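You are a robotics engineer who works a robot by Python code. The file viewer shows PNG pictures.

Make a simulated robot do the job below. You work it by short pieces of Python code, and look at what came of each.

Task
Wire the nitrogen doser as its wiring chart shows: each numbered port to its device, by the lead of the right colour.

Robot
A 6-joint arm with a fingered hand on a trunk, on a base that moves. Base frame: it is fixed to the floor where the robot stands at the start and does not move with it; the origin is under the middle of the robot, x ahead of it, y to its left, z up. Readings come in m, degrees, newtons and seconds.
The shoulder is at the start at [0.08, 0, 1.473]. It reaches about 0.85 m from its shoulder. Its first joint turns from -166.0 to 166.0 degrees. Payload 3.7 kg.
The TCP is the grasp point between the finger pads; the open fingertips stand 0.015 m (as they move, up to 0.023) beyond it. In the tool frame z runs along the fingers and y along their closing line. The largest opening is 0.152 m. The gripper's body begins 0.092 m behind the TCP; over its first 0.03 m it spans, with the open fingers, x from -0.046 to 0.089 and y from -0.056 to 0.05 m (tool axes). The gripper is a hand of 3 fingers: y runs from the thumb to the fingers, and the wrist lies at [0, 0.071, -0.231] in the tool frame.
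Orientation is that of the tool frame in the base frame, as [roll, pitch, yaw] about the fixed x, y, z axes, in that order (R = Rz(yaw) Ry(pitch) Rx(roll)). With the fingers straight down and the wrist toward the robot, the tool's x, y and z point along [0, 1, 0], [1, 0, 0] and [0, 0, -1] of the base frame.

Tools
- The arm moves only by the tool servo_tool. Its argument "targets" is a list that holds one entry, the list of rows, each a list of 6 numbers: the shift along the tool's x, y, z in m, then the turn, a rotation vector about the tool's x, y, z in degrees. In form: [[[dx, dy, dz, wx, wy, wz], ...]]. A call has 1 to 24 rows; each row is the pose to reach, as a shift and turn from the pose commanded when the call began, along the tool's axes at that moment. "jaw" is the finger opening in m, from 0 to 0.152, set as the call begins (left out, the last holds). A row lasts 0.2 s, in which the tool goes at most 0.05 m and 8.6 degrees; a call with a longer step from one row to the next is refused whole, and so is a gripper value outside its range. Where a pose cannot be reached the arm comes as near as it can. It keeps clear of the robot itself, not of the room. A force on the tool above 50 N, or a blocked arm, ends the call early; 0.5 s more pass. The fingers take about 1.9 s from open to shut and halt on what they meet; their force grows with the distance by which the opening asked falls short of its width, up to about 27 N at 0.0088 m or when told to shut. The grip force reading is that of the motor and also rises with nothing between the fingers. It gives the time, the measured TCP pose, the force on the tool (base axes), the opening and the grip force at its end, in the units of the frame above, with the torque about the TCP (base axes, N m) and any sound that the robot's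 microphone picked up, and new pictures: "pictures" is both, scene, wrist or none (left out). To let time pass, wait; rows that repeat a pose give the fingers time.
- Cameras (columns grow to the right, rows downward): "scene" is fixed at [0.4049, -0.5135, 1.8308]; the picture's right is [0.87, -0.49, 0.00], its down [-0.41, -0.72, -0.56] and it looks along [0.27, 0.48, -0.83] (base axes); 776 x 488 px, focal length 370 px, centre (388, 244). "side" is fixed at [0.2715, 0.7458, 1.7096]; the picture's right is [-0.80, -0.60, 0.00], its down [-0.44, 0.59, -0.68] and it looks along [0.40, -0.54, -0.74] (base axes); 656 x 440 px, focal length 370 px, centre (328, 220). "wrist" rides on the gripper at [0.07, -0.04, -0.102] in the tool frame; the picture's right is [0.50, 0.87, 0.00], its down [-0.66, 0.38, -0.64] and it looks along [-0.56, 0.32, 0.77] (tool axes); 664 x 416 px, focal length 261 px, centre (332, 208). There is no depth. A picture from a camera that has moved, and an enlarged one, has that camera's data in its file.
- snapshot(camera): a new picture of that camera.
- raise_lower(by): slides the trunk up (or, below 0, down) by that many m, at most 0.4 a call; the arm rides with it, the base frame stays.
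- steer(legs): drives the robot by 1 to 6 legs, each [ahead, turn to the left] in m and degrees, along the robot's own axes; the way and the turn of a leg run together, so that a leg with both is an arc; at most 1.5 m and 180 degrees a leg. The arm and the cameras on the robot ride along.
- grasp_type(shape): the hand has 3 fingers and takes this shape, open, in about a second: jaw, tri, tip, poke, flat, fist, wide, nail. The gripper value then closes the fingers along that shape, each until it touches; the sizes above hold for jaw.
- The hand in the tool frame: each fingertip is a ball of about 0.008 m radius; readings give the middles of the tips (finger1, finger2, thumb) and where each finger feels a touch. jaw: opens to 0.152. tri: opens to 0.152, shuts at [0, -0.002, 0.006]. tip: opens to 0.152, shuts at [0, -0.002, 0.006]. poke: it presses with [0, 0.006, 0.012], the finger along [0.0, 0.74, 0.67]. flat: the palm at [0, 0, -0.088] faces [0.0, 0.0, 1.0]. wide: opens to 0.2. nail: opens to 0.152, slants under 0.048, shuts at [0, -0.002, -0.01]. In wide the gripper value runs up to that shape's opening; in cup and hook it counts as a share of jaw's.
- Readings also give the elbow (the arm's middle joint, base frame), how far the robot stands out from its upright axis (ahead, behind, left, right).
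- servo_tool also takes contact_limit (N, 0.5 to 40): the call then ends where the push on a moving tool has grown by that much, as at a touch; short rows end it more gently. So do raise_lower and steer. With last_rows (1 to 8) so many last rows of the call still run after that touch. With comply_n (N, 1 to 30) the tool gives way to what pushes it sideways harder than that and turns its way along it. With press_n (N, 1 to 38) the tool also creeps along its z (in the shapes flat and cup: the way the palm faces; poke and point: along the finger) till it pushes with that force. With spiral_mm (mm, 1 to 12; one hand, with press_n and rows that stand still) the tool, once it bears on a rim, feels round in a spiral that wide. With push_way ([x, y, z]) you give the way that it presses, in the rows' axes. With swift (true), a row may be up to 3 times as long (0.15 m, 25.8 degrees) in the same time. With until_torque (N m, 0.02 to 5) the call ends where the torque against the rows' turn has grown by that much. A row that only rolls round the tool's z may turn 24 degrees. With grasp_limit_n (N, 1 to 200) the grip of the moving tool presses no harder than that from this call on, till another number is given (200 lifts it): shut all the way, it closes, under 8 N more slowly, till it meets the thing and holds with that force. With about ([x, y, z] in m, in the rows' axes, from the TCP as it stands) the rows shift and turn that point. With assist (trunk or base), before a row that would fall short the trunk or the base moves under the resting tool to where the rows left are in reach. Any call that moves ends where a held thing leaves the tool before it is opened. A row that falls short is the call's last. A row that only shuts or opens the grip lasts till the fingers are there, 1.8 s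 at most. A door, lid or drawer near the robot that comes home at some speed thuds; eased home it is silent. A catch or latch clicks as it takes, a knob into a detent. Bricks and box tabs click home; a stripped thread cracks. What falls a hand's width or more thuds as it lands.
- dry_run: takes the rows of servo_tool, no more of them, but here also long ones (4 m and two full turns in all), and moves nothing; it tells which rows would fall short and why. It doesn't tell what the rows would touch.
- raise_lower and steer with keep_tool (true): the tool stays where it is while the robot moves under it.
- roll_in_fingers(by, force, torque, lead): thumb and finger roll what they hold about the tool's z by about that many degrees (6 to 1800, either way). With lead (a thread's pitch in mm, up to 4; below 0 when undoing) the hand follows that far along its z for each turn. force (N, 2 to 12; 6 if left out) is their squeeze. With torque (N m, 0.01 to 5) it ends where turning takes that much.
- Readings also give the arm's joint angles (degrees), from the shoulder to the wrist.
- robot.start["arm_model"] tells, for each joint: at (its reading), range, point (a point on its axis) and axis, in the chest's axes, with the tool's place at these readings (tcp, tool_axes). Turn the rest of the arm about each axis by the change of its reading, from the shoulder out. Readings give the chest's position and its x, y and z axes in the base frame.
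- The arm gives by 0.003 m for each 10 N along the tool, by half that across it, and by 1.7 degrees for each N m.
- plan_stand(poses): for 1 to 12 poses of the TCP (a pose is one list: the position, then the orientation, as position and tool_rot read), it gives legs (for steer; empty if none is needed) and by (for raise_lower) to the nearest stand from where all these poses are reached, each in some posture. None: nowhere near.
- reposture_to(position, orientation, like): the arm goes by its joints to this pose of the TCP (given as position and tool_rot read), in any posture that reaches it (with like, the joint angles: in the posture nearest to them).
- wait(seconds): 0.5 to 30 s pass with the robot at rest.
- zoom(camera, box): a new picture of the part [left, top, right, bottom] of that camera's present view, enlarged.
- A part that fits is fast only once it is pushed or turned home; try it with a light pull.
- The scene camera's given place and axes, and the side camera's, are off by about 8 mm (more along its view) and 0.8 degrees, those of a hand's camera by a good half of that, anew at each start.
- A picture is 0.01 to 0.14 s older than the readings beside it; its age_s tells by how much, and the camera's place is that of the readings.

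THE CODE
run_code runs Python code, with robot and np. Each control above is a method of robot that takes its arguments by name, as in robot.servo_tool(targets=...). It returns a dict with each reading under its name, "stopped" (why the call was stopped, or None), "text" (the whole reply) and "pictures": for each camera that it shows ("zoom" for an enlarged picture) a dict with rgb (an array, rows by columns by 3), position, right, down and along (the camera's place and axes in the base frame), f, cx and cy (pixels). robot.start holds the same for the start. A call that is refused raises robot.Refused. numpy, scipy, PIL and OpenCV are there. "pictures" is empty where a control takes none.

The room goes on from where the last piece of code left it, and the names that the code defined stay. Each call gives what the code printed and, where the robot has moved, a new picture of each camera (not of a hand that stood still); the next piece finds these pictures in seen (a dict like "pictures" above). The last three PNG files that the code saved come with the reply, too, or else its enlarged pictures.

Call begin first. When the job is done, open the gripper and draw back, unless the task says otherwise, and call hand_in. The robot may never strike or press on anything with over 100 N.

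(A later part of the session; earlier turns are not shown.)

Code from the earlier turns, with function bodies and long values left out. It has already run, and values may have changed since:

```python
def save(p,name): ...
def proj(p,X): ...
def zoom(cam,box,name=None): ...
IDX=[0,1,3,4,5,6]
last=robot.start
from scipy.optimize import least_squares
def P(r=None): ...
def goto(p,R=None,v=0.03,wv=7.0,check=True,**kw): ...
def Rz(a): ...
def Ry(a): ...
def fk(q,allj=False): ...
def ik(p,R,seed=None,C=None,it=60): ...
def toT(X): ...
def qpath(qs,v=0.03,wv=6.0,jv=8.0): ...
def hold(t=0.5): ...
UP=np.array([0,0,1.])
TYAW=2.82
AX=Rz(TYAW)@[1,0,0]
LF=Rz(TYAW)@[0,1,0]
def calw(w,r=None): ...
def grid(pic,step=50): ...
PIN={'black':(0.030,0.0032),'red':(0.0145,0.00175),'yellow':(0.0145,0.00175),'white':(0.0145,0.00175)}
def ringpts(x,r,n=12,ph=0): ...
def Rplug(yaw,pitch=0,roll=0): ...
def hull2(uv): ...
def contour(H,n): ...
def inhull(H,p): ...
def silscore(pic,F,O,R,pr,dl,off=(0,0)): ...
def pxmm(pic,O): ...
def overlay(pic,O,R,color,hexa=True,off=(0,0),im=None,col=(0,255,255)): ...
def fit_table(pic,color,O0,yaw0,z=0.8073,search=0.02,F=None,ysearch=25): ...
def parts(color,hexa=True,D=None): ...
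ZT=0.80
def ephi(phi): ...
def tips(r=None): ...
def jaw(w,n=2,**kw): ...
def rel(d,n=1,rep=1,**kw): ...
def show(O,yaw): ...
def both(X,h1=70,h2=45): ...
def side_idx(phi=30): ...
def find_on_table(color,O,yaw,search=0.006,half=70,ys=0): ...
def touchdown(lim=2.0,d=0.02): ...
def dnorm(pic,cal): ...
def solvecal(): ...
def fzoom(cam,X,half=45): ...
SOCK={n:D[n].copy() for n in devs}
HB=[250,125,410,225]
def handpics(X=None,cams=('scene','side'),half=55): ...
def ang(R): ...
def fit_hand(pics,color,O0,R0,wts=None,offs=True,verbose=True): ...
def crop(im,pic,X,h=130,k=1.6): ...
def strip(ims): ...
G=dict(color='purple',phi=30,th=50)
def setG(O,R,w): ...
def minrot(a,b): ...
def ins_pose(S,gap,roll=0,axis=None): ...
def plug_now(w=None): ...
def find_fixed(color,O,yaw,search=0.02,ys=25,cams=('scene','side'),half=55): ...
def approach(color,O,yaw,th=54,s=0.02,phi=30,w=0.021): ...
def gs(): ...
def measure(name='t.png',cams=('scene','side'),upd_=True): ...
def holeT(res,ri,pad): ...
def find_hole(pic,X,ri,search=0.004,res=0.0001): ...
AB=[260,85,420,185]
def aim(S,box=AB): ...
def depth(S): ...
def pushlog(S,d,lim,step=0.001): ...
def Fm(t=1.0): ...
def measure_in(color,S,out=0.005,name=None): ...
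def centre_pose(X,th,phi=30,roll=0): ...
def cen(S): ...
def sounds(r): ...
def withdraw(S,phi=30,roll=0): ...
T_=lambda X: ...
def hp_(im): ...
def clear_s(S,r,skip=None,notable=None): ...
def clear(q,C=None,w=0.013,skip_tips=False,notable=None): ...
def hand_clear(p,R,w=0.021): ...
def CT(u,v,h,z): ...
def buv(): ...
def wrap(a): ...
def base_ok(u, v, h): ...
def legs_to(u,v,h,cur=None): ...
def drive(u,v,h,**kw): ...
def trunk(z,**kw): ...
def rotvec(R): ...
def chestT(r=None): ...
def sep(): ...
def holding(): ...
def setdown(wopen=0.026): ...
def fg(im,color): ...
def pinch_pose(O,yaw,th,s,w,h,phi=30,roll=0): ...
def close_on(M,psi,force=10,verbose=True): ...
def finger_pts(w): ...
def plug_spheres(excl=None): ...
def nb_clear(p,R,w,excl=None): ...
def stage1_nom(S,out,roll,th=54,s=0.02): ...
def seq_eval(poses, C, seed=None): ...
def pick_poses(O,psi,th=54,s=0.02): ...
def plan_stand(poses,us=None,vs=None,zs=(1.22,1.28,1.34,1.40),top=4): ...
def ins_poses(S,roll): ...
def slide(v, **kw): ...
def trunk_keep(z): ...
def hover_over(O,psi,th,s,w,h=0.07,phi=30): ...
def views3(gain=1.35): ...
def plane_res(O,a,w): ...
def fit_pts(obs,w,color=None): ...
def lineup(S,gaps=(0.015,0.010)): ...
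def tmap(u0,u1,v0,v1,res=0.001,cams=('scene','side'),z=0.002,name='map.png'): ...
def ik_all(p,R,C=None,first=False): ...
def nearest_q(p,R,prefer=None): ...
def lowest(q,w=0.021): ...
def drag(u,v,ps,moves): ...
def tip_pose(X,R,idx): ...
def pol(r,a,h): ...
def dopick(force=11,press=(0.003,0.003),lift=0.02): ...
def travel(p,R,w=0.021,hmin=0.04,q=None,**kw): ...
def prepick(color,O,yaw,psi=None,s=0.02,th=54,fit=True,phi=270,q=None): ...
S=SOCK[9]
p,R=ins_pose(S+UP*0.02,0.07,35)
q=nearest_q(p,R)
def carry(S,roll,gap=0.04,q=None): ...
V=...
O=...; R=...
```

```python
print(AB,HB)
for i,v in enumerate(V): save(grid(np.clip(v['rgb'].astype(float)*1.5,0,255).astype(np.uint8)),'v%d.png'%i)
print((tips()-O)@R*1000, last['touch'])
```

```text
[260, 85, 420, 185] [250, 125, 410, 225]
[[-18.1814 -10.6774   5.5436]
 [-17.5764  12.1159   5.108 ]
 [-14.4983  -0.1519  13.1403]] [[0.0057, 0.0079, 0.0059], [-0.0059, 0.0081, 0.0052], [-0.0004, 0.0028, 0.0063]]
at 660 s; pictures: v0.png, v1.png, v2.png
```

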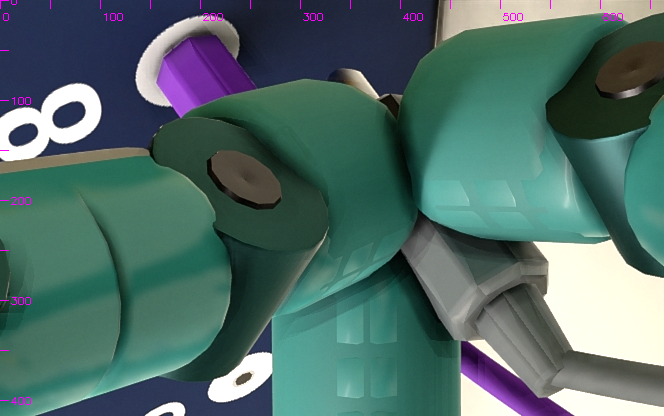

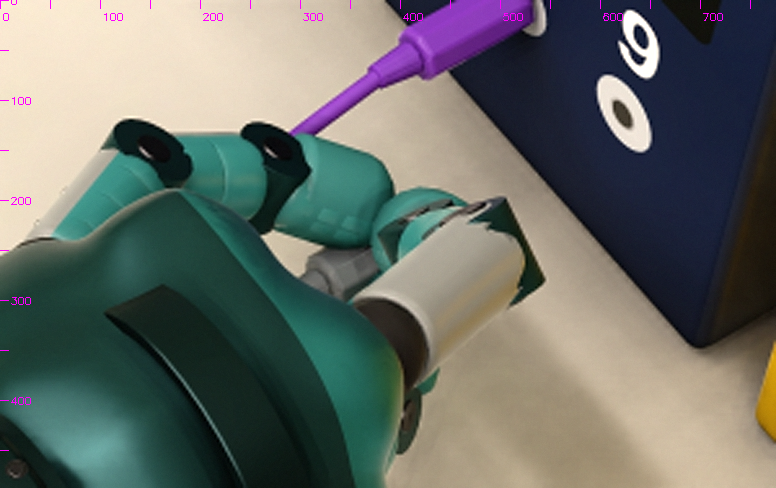

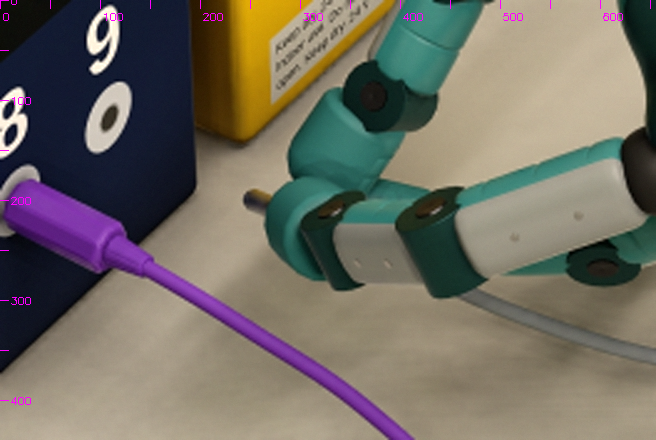

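```python
for g in (0.015,0,-0.005,-0.0095):
    p,R=ins_pose(S,g,35);print(g,hand_clear(p,R,0.012),nb_clear(p,R,0.012) if False else '', np.round(ik(p,R,last['joints'] if 'joints' in last else None)[0],0) if 'joints' in last else '')
print([k for k in last.keys()])
```

```text
0.015 (0.0237, 'doser', 12)  
0 (0.0087, 'doser', 12)  
-0.005 (0.0037, 'doser', 12)  
-0.0095 (-0.0008, 'doser', 12)  
['stopped', 'text', 't', 'position', 'tool_rot', 'contact_force', 'mean force', 'moment', 'gripper_width', 'gripper_force', 'shape', 'fingertips', 'touch', 'joint angles', 'elbow', 'trunk travel left (down, up)', 'robot x, y, heading', 'stands out', 'chest position', 'chest axes', 'pictures']
at 660 s; pictures: none, as the robot has not moved
```

```python
res,ims=lineup(S);print(res);save(strip(ims),'t.png');print(last['joint angles'])
```

```text
grip w 0.0063 gf 11.8 sep 22.8 touch [1, 1, 1] F [0.2, 0.3, -0.2] 
aim: hole score 0.96 seen-nominal [ 0.   0.1 -0.5] gap 16.3 err(l,up) [0.38 0.04] axis [2.5 0.1]
aim: hole score 0.96 seen-nominal [ 0.   0.1 -0.5] gap 10.1 err(l,up) [ 0.24 -0.07] axis [2.5 0. ]
(array([-0.    ,  0.0002, -0.0001]), np.float64(0.010068164739458915))
[71.8, 21.0, 0.0, 67.2, 71.2, 27.2, 142.9]
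at 664 s; pictures: scene, wrist, side, t.png
```

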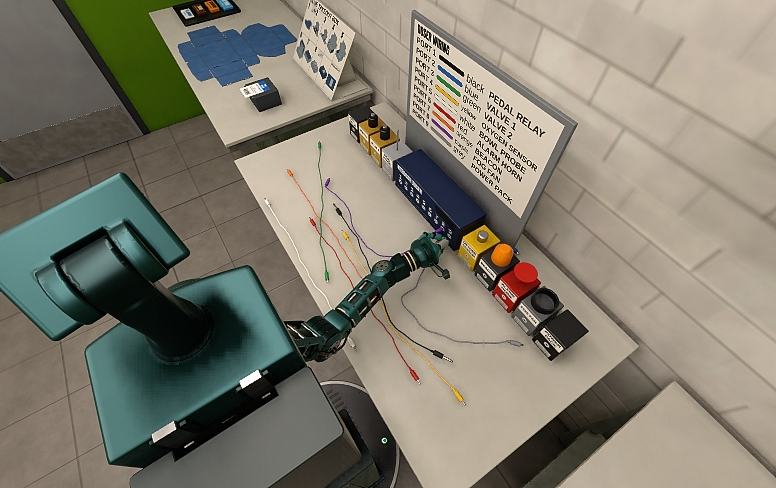

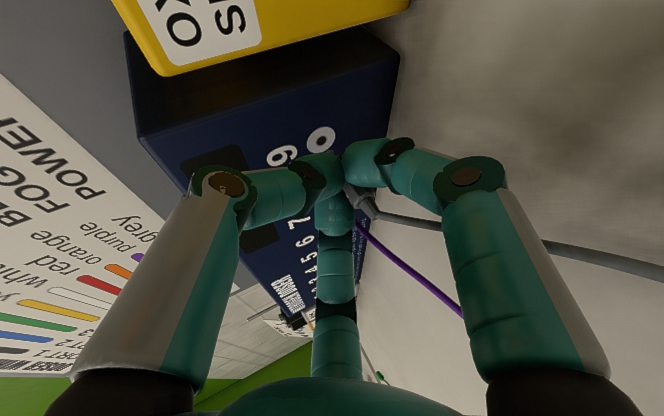

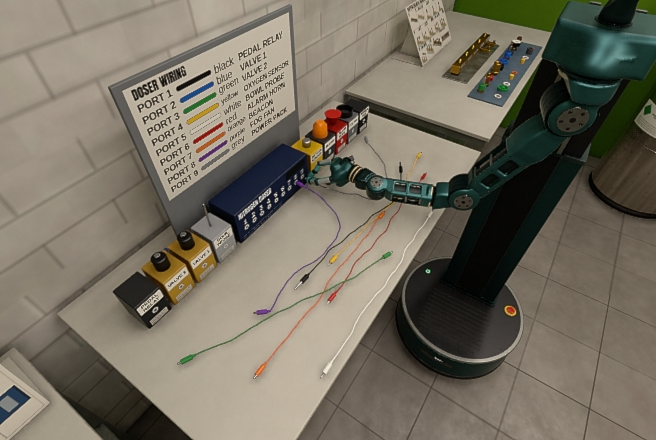

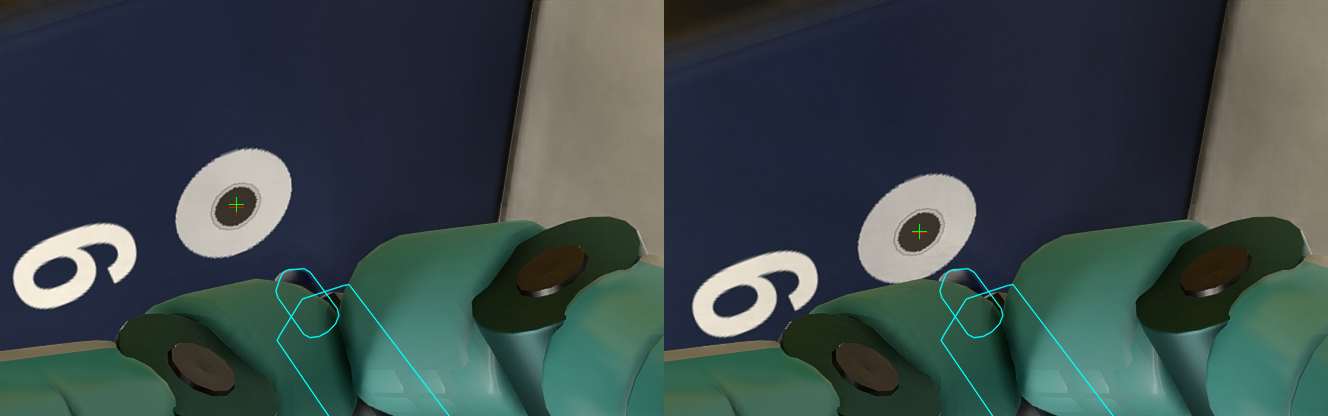

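```python
rel(res[0]+AX*0.007,n=4,contact_limit=3);hold();gs()
e,g,s_,im=aim(S)
save(strip([im,fzoom('side',S,14)['rgb']]),'t.png')
```

```text
grip w 0.0063 gf 12.5 sep 22.8 touch [1, 1, 1] F [0.5, 0.3, -0.7] 
aim: hole score 0.63 seen-nominal [ 0.  -0.2 -0.5] gap 2.8 err(l,up) [ 0.36 -0.18] axis [ 2.4 -0. ]
at 666 s; pictures: scene, wrist, side, t.png
```

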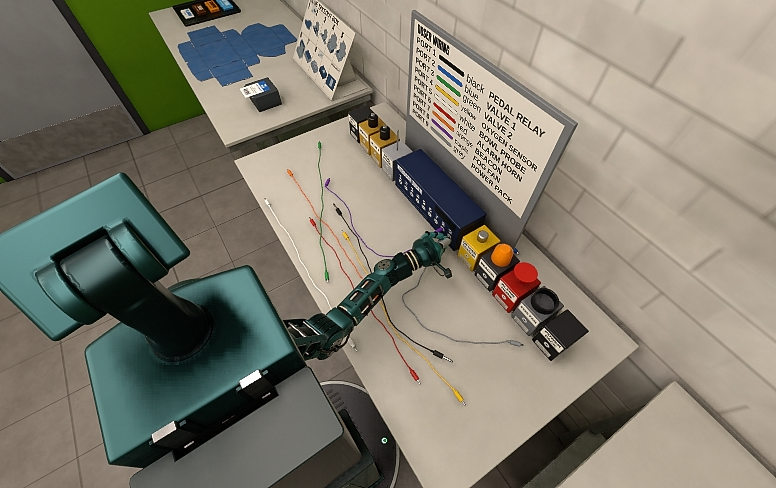

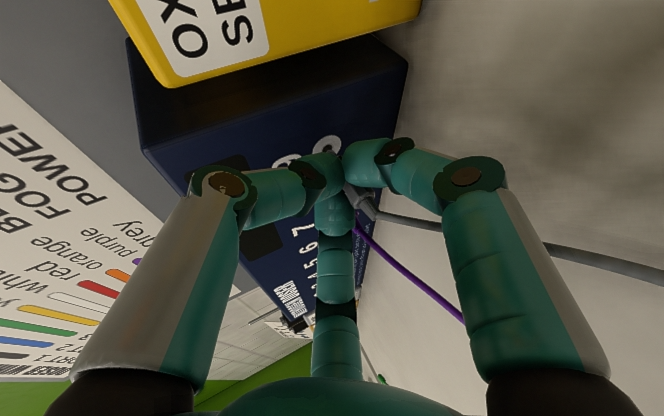

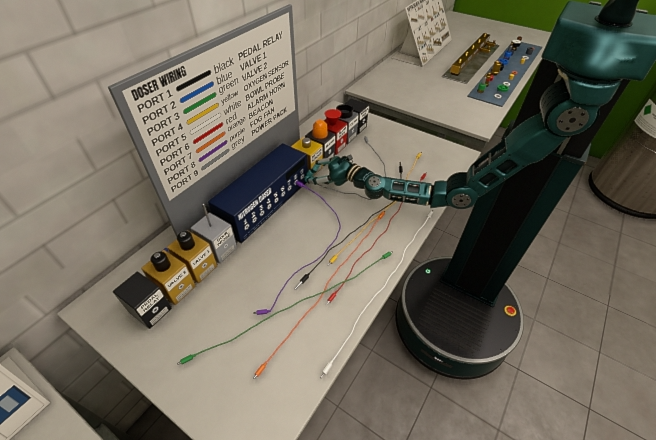

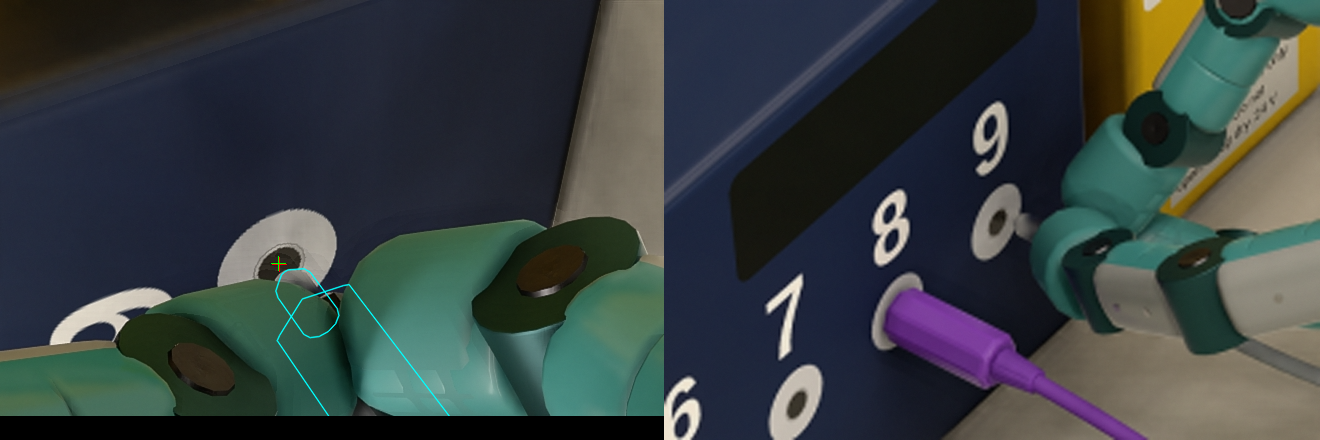

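```python
sv=fzoom('side',S,8);wv_=calw(zoom('wrist',[300,130,360,168]))
print(proj(sv,S),proj(wv_,S),(np.array(wv_['position'])-S)@Rz(TYAW))
O,R=plug_now(wv_);tip=O+R[:,0]*0.0095
print(proj(sv,tip),proj(wv_,tip),(tip-S)@Rz(TYAW)*1000)
save(grid(np.clip(sv['rgb']*1.6,0,255).astype(np.uint8)),'v0.png');save(grid(np.clip(wv_['rgb']*1.3,0,255).astype(np.uint8)),'v1.png')
```

```text
[333.0821 221.1373] [294.7807 210.4628] [-0.1007 -0.1054  0.045 ]
[344.895  225.5707] [324.406  234.3154] [-2.8233 -0.5603 -0.3158]
at 666 s; pictures: v0.png, v1.png
```

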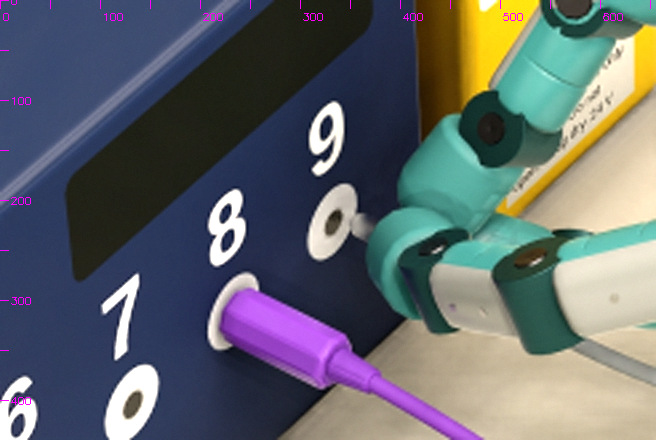

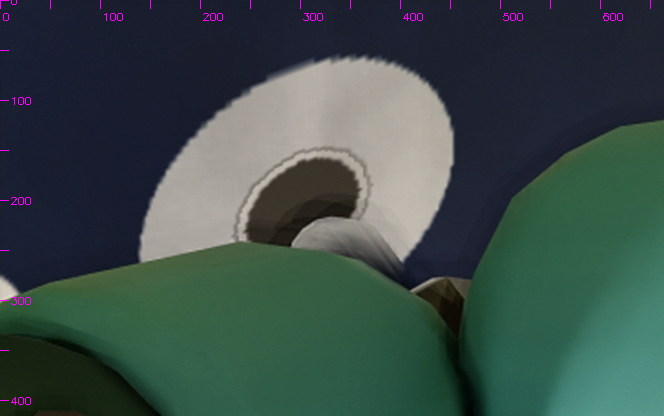

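```python
print(PIN)
save(overlay(wv_,O,R,'grey'),'v1.png');save(overlay(sv,O,R,'grey'),'v0.png')
print(sv['f'],wv_['f'])
```

```text
{'black': (0.03, 0.0032), 'red': (0.0145, 0.00175), 'yellow': (0.0145, 0.00175), 'white': (0.0145, 0.00175), 'purple': (0.0095, 0.00275), 'orange': (0.0095, 0.00275), 'green': (0.0095, 0.00275), 'blue': (0.0095, 0.00275), 'grey': (0.0095, 0.00275)}
5923.5 2860.4
at 666 s; pictures: v1.png, v0.png
```

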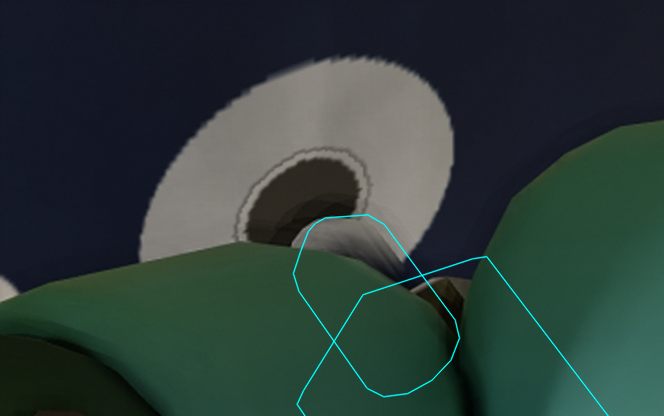

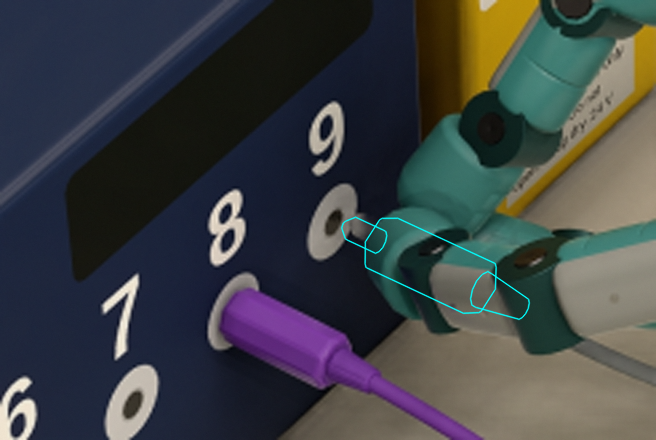

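```python
def shift_ray(d,w):
    O,R=plug_now(w);tip=O+R[:,0]*PIN[G['color']][0];r=np.array(w['position'])-tip;r/=np.linalg.norm(r);setG(O+r*d,R,w)
shift_ray(0.0016,wv_)
O,R=plug_now();tip=O+R[:,0]*0.0095;Xs=S-UP*0.0005+LF*0.0
err=Xs-tip;err-=(err@AX)*AX;print(err@Rz(TYAW)*1000)
rel(err,n=2,rep=2);hold()
r=pushlog(S,0.005,3);r=pushlog(S,0.003,4);gs()
e,g,s_,im=aim(S)
save(strip([im,fzoom('side',S,14)['rgb']]),'t.png')
```

```text
[-0.      2.2776 -0.2433]
front-to-face 8.7 F(a,l,u) [-0.7 -1.1 -0.6] w 0.0061 12.1 {} 
front-to-face 7.6 F(a,l,u) [-2.9 -0.1 -0.3] w 0.0062 11.8 {} 
grip w 0.0062 gf 11.8 sep 22.8 touch [1, 1, 1] F [-2.9, -0.2, -0.3] 
aim: hole score 0.48 seen-nominal [ 0.   0.  -1.2] gap -2.2 err(l,up) [-0.42 -0.22] axis [2.6 0. ]
at 671 s; pictures: scene, wrist, side, t.png
```

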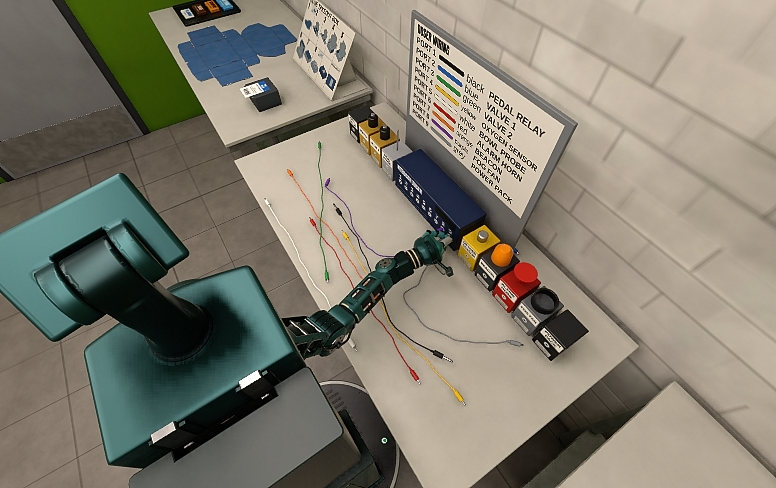

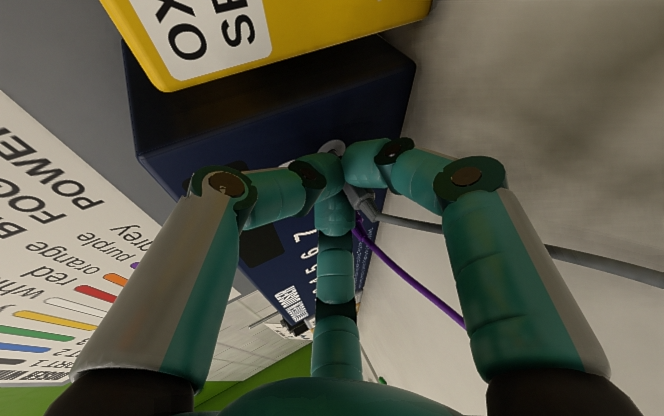

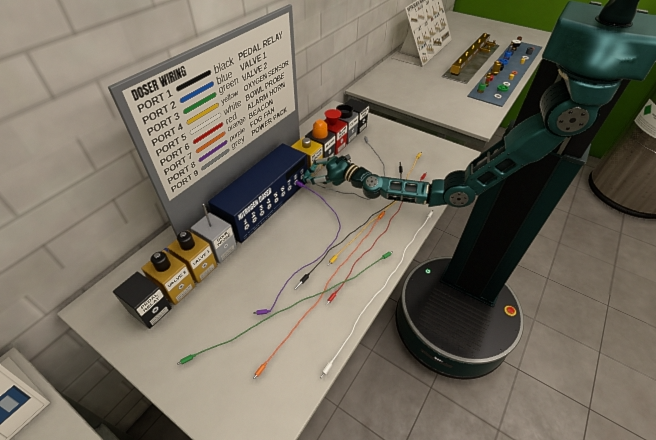

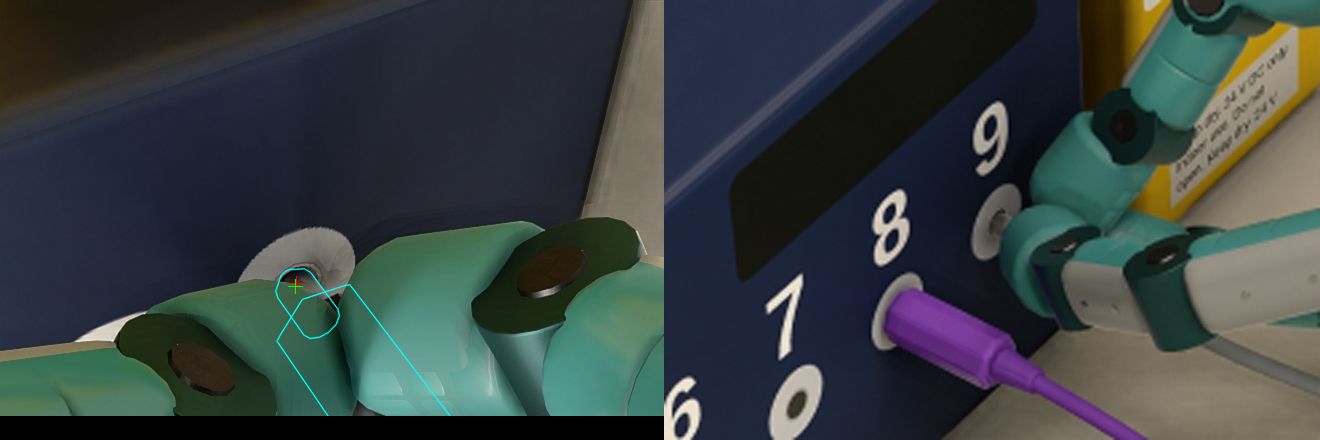

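```python
for i in range(3):
    r=pushlog(S,0.002,6);gs();print(sounds(r))
    if (np.array(r['contact_force'])@AX)<-7: break
e,g,s_,im=aim(S)
save(strip([im,fzoom('side',S,14)['rgb']]),'t.png')
```

```text
front-to-face 5.7 F(a,l,u) [-4.6 -0.6  0.3] w 0.0069 11.8 {} 
grip w 0.0069 gf 11.8 sep 22.8 touch [1, 1, 1] F [-4.6, -0.8, 0.3] 
[]
front-to-face 6.2 F(a,l,u) [-5.7  0.2  0.7] w 0.0069 12.2 {} 
grip w 0.0069 gf 12.2 sep 22.8 touch [1, 1, 1] F [-5.7, -0.1, 0.7] 
[]
front-to-face 4.3 F(a,l,u) [-8.7 -1.5 -0.6] w 0.007 12.0 {} 
grip w 0.007 gf 12.0 sep 22.8 touch [1, 1, 1] F [-8.6, -1.9, -0.6] 
[]
aim: hole score 0.42 seen-nominal [ 0.  -2.  -0.1] gap -5.7 err(l,up) [-2.92  0.1 ] axis [ 2.6 -0.1]
at 674 s; pictures: scene, wrist, side, t.png
```

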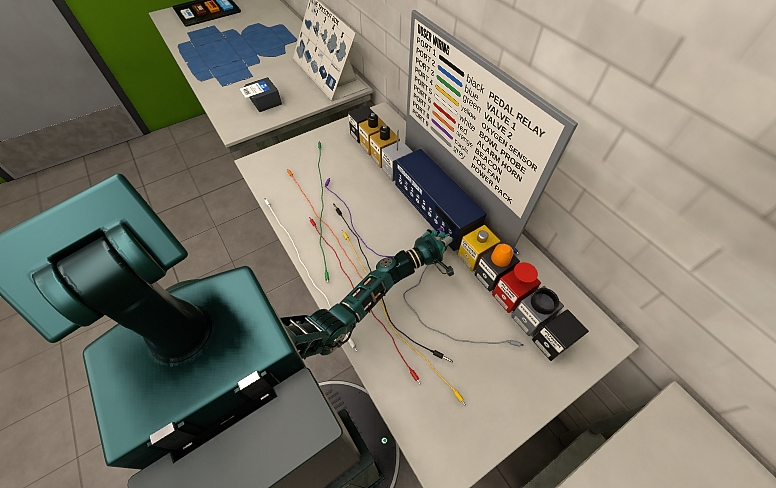

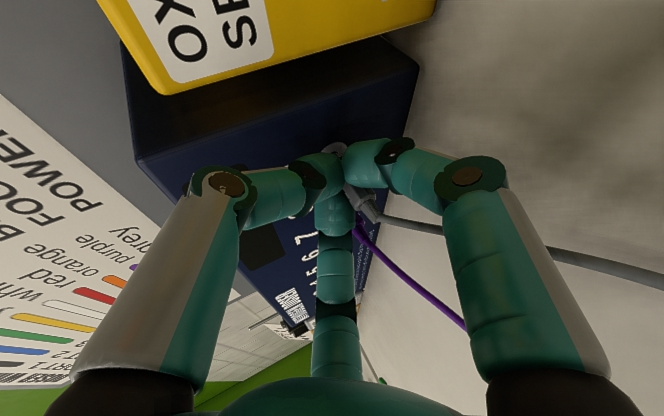

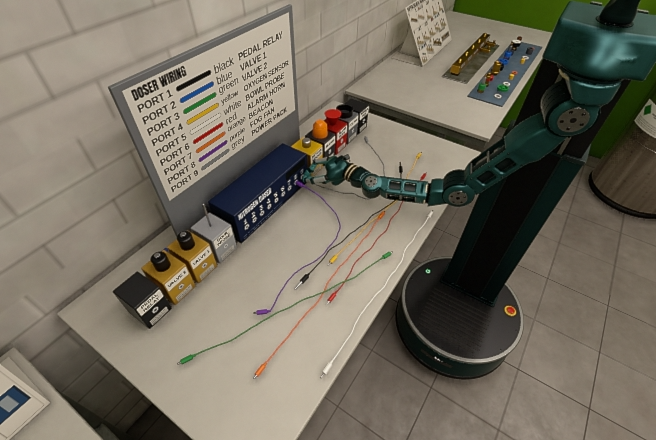

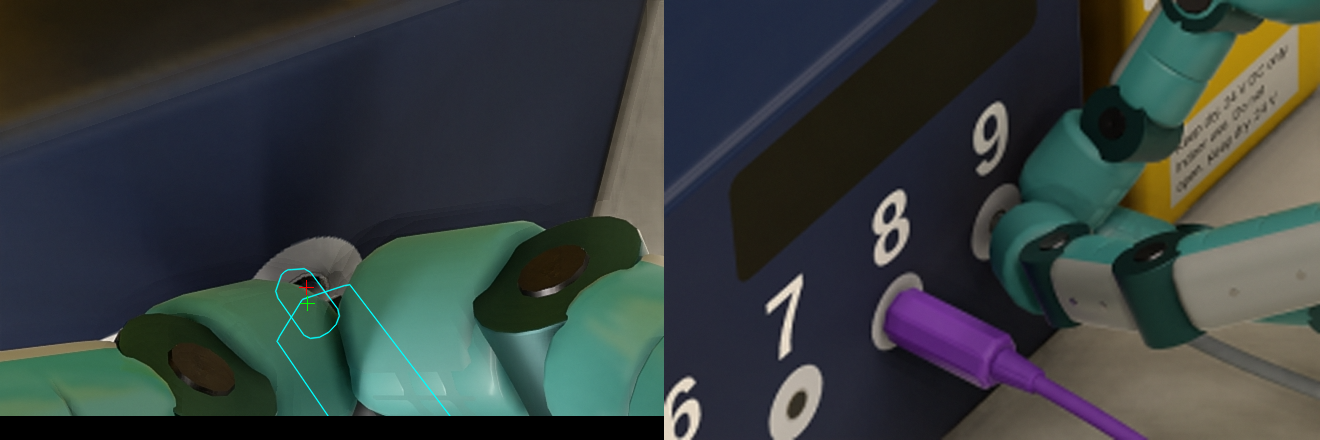

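```python
jaw(0.0,4,grasp_limit_n=20);gs()
for i in range(4):
    r=pushlog(S,0.0015,6);gs();sn=sounds(r);print(sn)
    if sn or (np.array(r['contact_force'])@AX)<-16: break
e,g,s_,im=aim(S)
save(strip([im,fzoom('side',S,14)['rgb']]),'t.png')
```

```text
grip w 0.0073 gf 20.4 sep 21.3 touch [1, 1, 0] F [-7.7, -1.8, 0.5] 
front-to-face 3.7 F(a,l,u) [-10.3  -0.8   0.8] w 0.0073 20.1 {} 
grip w 0.0073 gf 20.1 sep 21.3 touch [1, 1, 0] F [-10.2, -1.3, 0.8] 
[]
front-to-face 2.9 F(a,l,u) [-14.   -1.8   1.8] w 0.0074 20.0 {} 
grip w 0.0074 gf 20.0 sep 21.4 touch [1, 1, 0] F [-13.9, -2.5, 1.8] 
[]
front-to-face 1.4 F(a,l,u) [-15.4  -1.9   2.4] w 0.0075 19.6 {} 
grip w 0.0075 gf 19.6 sep 21.4 touch [1, 1, 0] F [-15.3, -2.7, 2.4] 
[]
front-to-face 1.0 F(a,l,u) [-18.3  -1.    0.9] w 0.0077 20.3 {} 
grip w 0.0077 gf 20.3 sep 21.4 touch [1, 1, 0] F [-18.2, -1.9, 0.9] 
[]
aim: hole score 0.40 seen-nominal [ 0.  -2.  -0.6] gap -8.8 err(l,up) [-3.45  1.28] axis [ 2.9 -0.3]
at 679 s; pictures: scene, wrist, side, t.png
```

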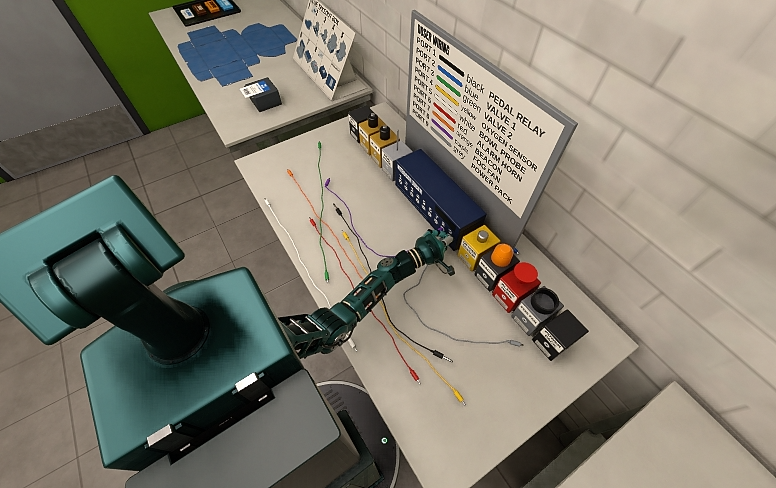

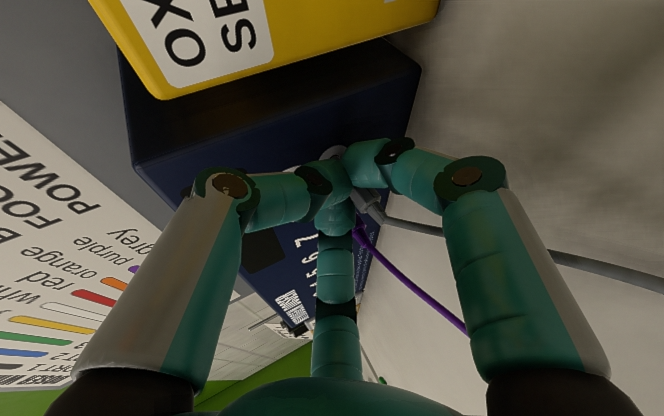

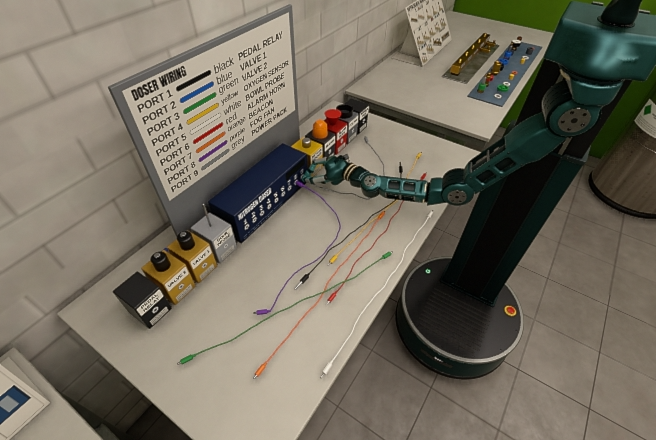

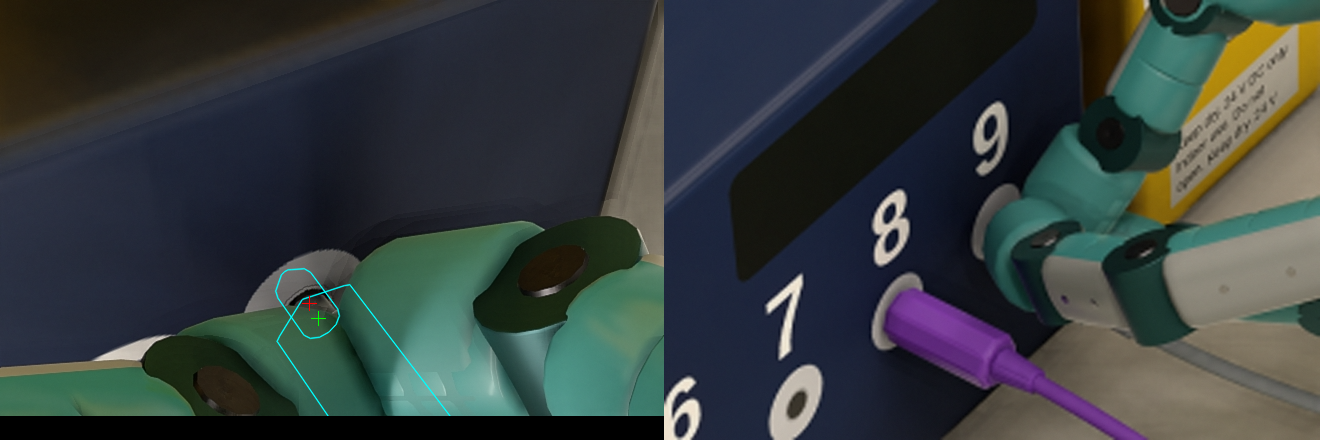

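```python
def unload(S,tol=1.5,n=10):
    for i in range(n):
        F=np.array(last['contact_force'])@Rz(TYAW)
        if F[0]>-tol: break
        rel(-AX*min(0.004,max(0.001,-F[0]*0.0004)),n=2,rep=1)
    gs()
unload(S)
V=views3()
O,R=plug_now(V[0]);print((O-S)@Rz(TYAW)*1000,cen(S))
for i,v in enumerate(V): save(grid(np.clip(overlay(v,S-AX*0.0045,Rplug(TYAW),'grey')*1.3,0,255).astype(np.uint8)),'v%d.png'%i)
```

```text
grip w 0.0076 gf 19.9 sep 21.8 touch [1, 1, 0] F [-1.0, 0.8, -1.3] 
[-2.1948  1.4332 -1.1734] [-20.2819  -2.4177   4.0759]
at 681 s; pictures: scene, wrist, side, v0.png, v1.png, v2.png
```

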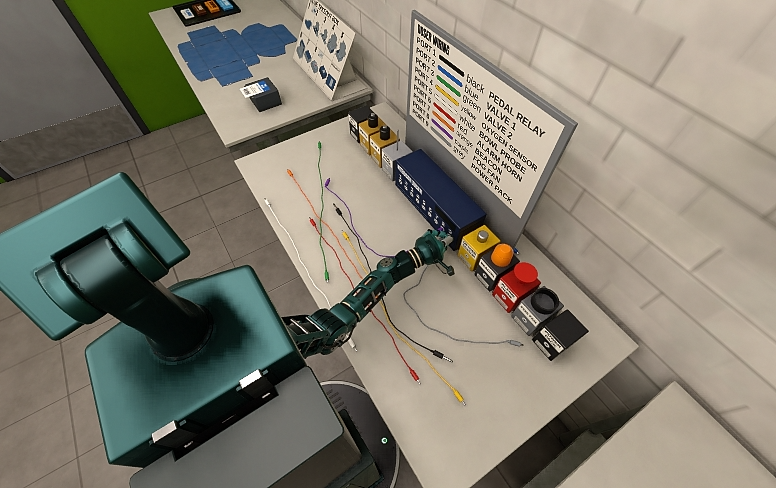

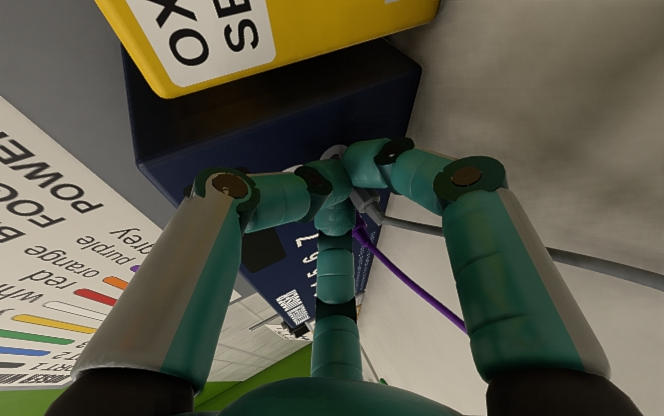

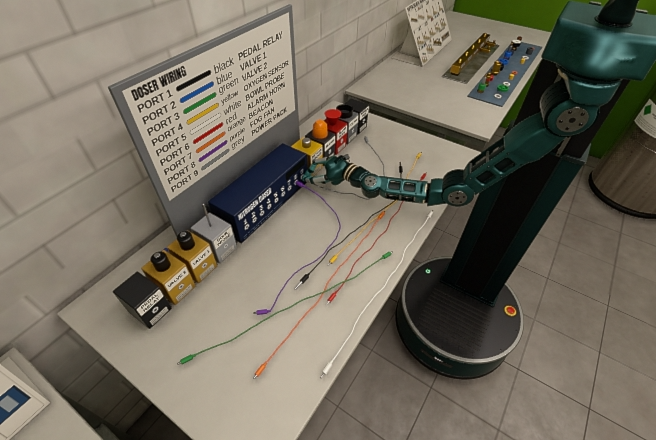

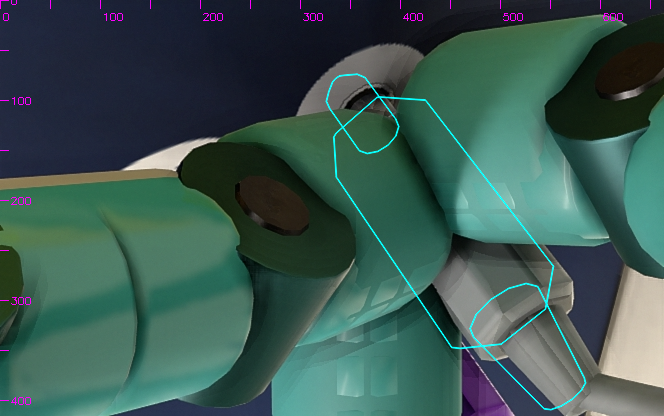

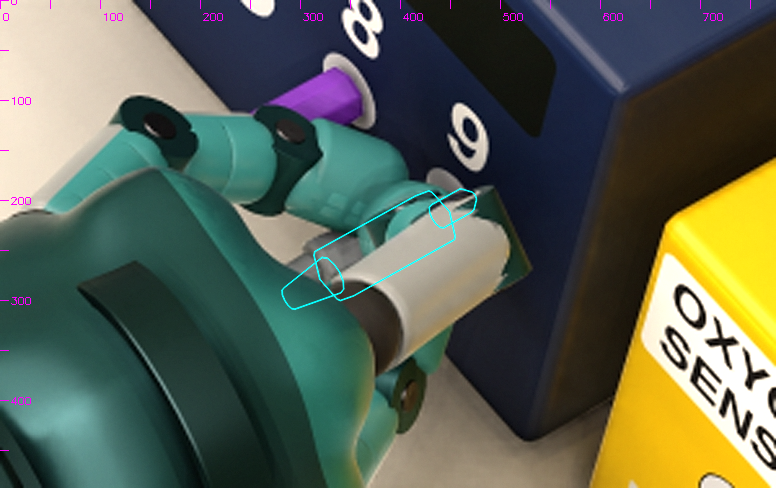

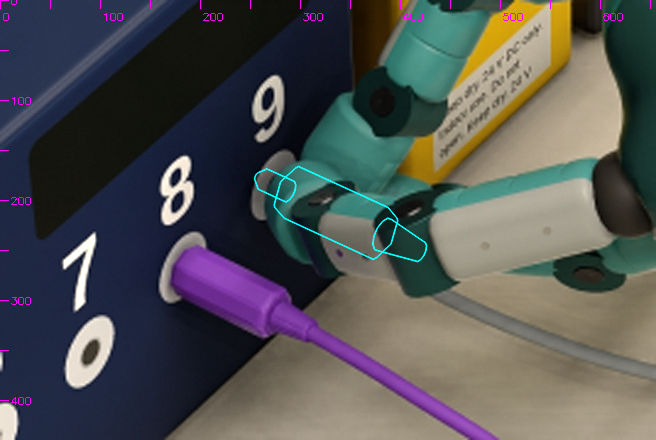

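```python
w1=calw(zoom('wrist',[335,168,395,215]));s1=fzoom('scene',S-AX*0.033,8)
save(grid(np.clip(w1['rgb']*1.6,0,255).astype(np.uint8)),'v0.png');save(grid(np.clip(s1['rgb']*1.8,0,255).astype(np.uint8)),'v1.png')
w2=calw(zoom('wrist',[315,140,355,165]));save(grid(np.clip(w2['rgb']*1.8,0,255).astype(np.uint8)),'v2.png')
print(proj(w2,S),proj(s1,S),proj(s1,SOCK[8]-AX*0.028))
```

```text
[306.9098 308.4465] [520.395  165.7248] [304.6351 105.3829]
at 681 s; pictures: v0.png, v1.png, v2.png
```

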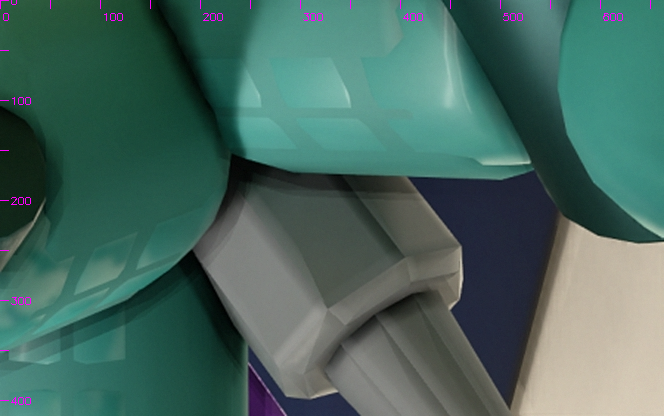

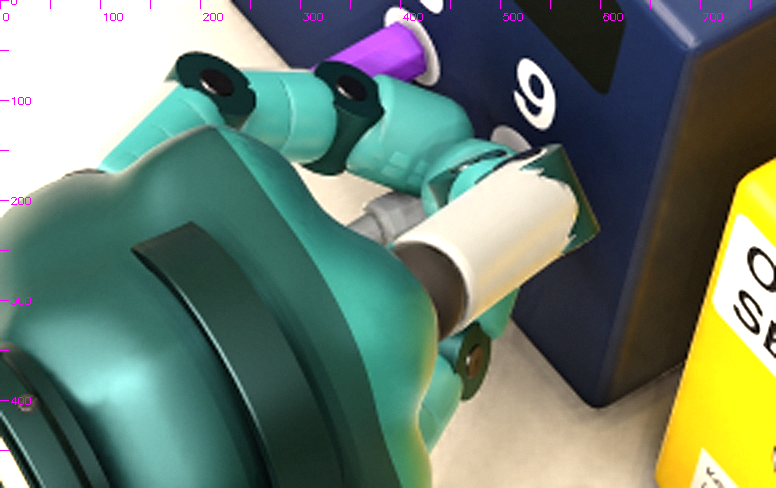

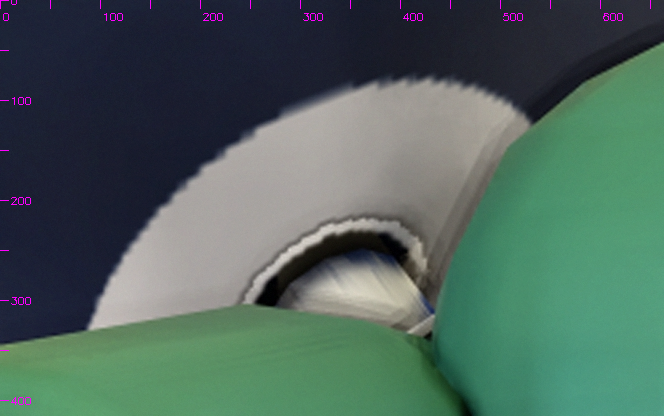

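```python
def fit_in(S,obs):
    def pose(x):
        R=Rz(TYAW)@Rz(x[1])@Ry(-x[2]);return S-R[:,0]*x[0]/1000,R
    def f(x):
        O,R=pose(x);return np.concatenate([(proj(p,O+R[:,0]*a)-[u,v])/pxmm(p,O)/sg for p,a,u,v,sg in obs]+[x[1:]/20])
    s=least_squares(f,np.array([5.,0,0]));print('out %.1f yaw %.1f pitch %.1f'%tuple(s.x),'res',np.round(s.fun,1));return pose(s.x)
O,R=fit_in(S,[(w1,-0.028,379,331,0.3),(V[0],-0.039,572,388,0.4),(s1,-0.028,385,222,0.8)])
save(overlay(w1,O,R,'grey'),'v0.png');save(overlay(s1,O,R,'grey'),'v1.png');save(overlay(w2,O,R,'grey'),'v2.png')
print((tips()-S)@Rz(TYAW)*1000)
```

```text
out 3.5 yaw -11.2 pitch 6.7 res [-3.1 -2.6  3.5  3.1 -1.2 -0.  -0.6  0.3]
[[-19.9172 -10.2158  -3.5762]
 [-21.16     7.6652   8.7761]
 [-19.7686  -4.7024   7.0277]]
at 681 s; pictures: v0.png, v1.png, v2.png
```

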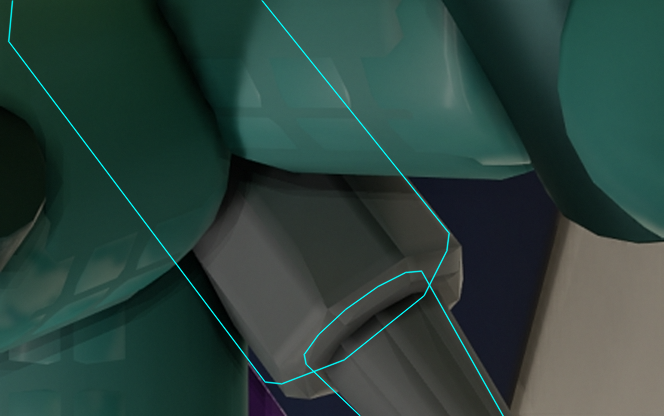

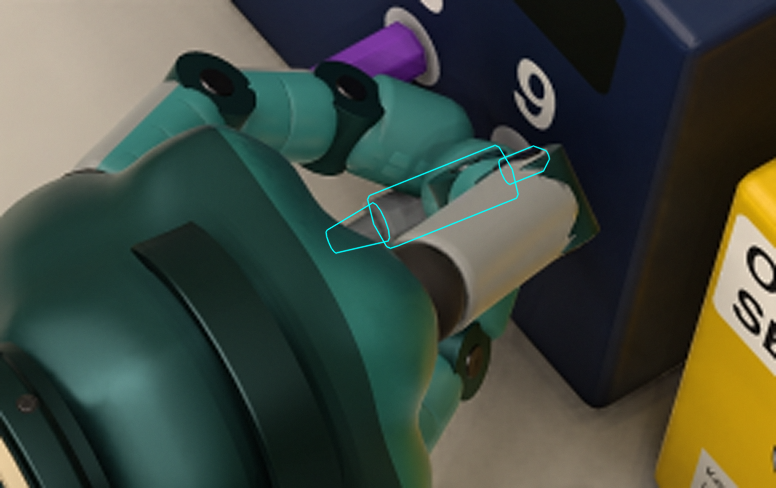

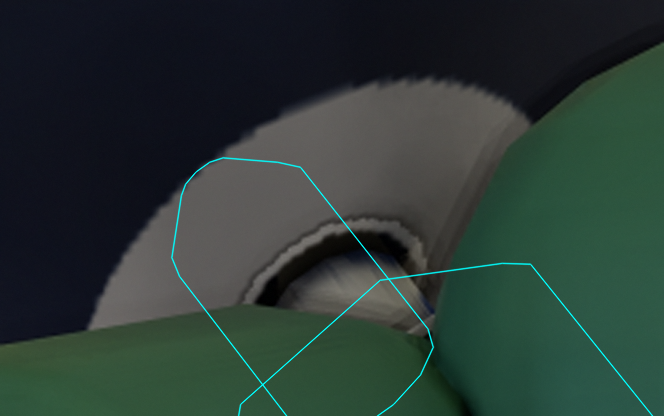

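```python
print(proj(s1,SOCK[8]))
O,R=fit_in(S,[(w1,-0.028,379,331,0.3),(s1,-0.028,385,222,0.8)])
save(overlay(w1,O,R,'grey'),'v0.png');save(overlay(V[0],O,R,'grey'),'v1.png');save(overlay(w2,O,R,'grey'),'v2.png')
print((tips()-O)@R*1000, last['touch'])
```

```text
[412.9313  46.4983]
out 4.5 yaw -10.6 pitch 6.9 res [-0.6 -0.6 -2.1  0.8 -0.5  0.3]
[[-13.5132 -13.7076  -1.4318]
 [-16.515    3.639   11.3719]
 [-13.1063  -8.2611   9.1997]] [[0.0064, 0.0082, 0.0087], [-0.0051, 0.0067, 0.0093], None]
at 681 s; pictures: v0.png, v1.png, v2.png
```

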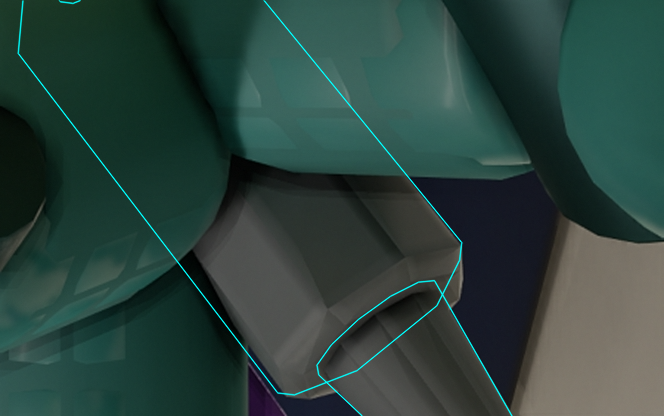

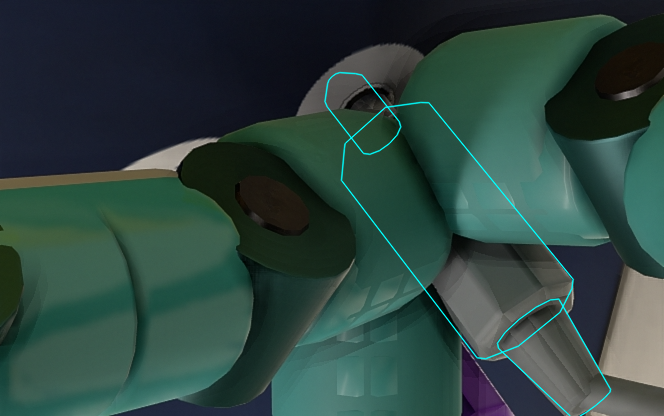

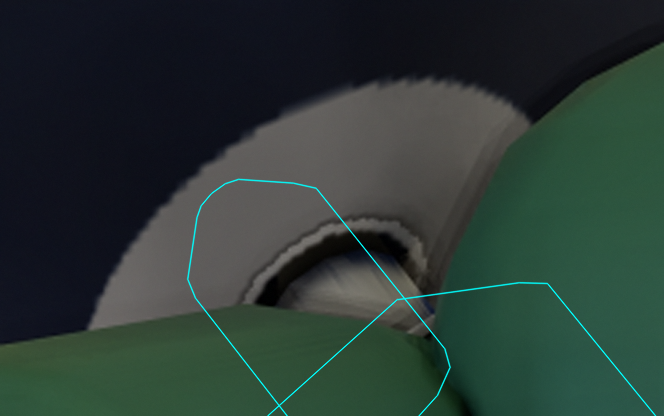

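```python
for i in range(2):
    rel(-LF*0.0016+UP*0.0012,n=2,rep=2,contact_limit=5);print(Fm(0.5).round(1),cen(S).round(1));gs()
w1=calw(zoom('wrist',[315,140,395,215]));s1=fzoom('scene',S-AX*0.033,8)
save(grid(np.clip(w1['rgb']*1.6,0,255).astype(np.uint8)),'v0.png');save(grid(np.clip(s1['rgb']*1.8,0,255).astype(np.uint8)),'v1.png')
```

```text
[ 0.2  1.8 -1.9] [-20.5  -2.7   4.3]
grip w 0.0078 gf 19.6 sep 21.8 touch [1, 1, 0] F [0.4, 1.2, -2.5] 
[-1.5  2.1 -1.7] [-20.   -4.5   6.4]
grip w 0.0073 gf 19.6 sep 19.7 touch [1, 1, 0] F [-1.3, 2.0, -2.6]
at 684 s; pictures: scene, wrist, side, v0.png, v1.png
```

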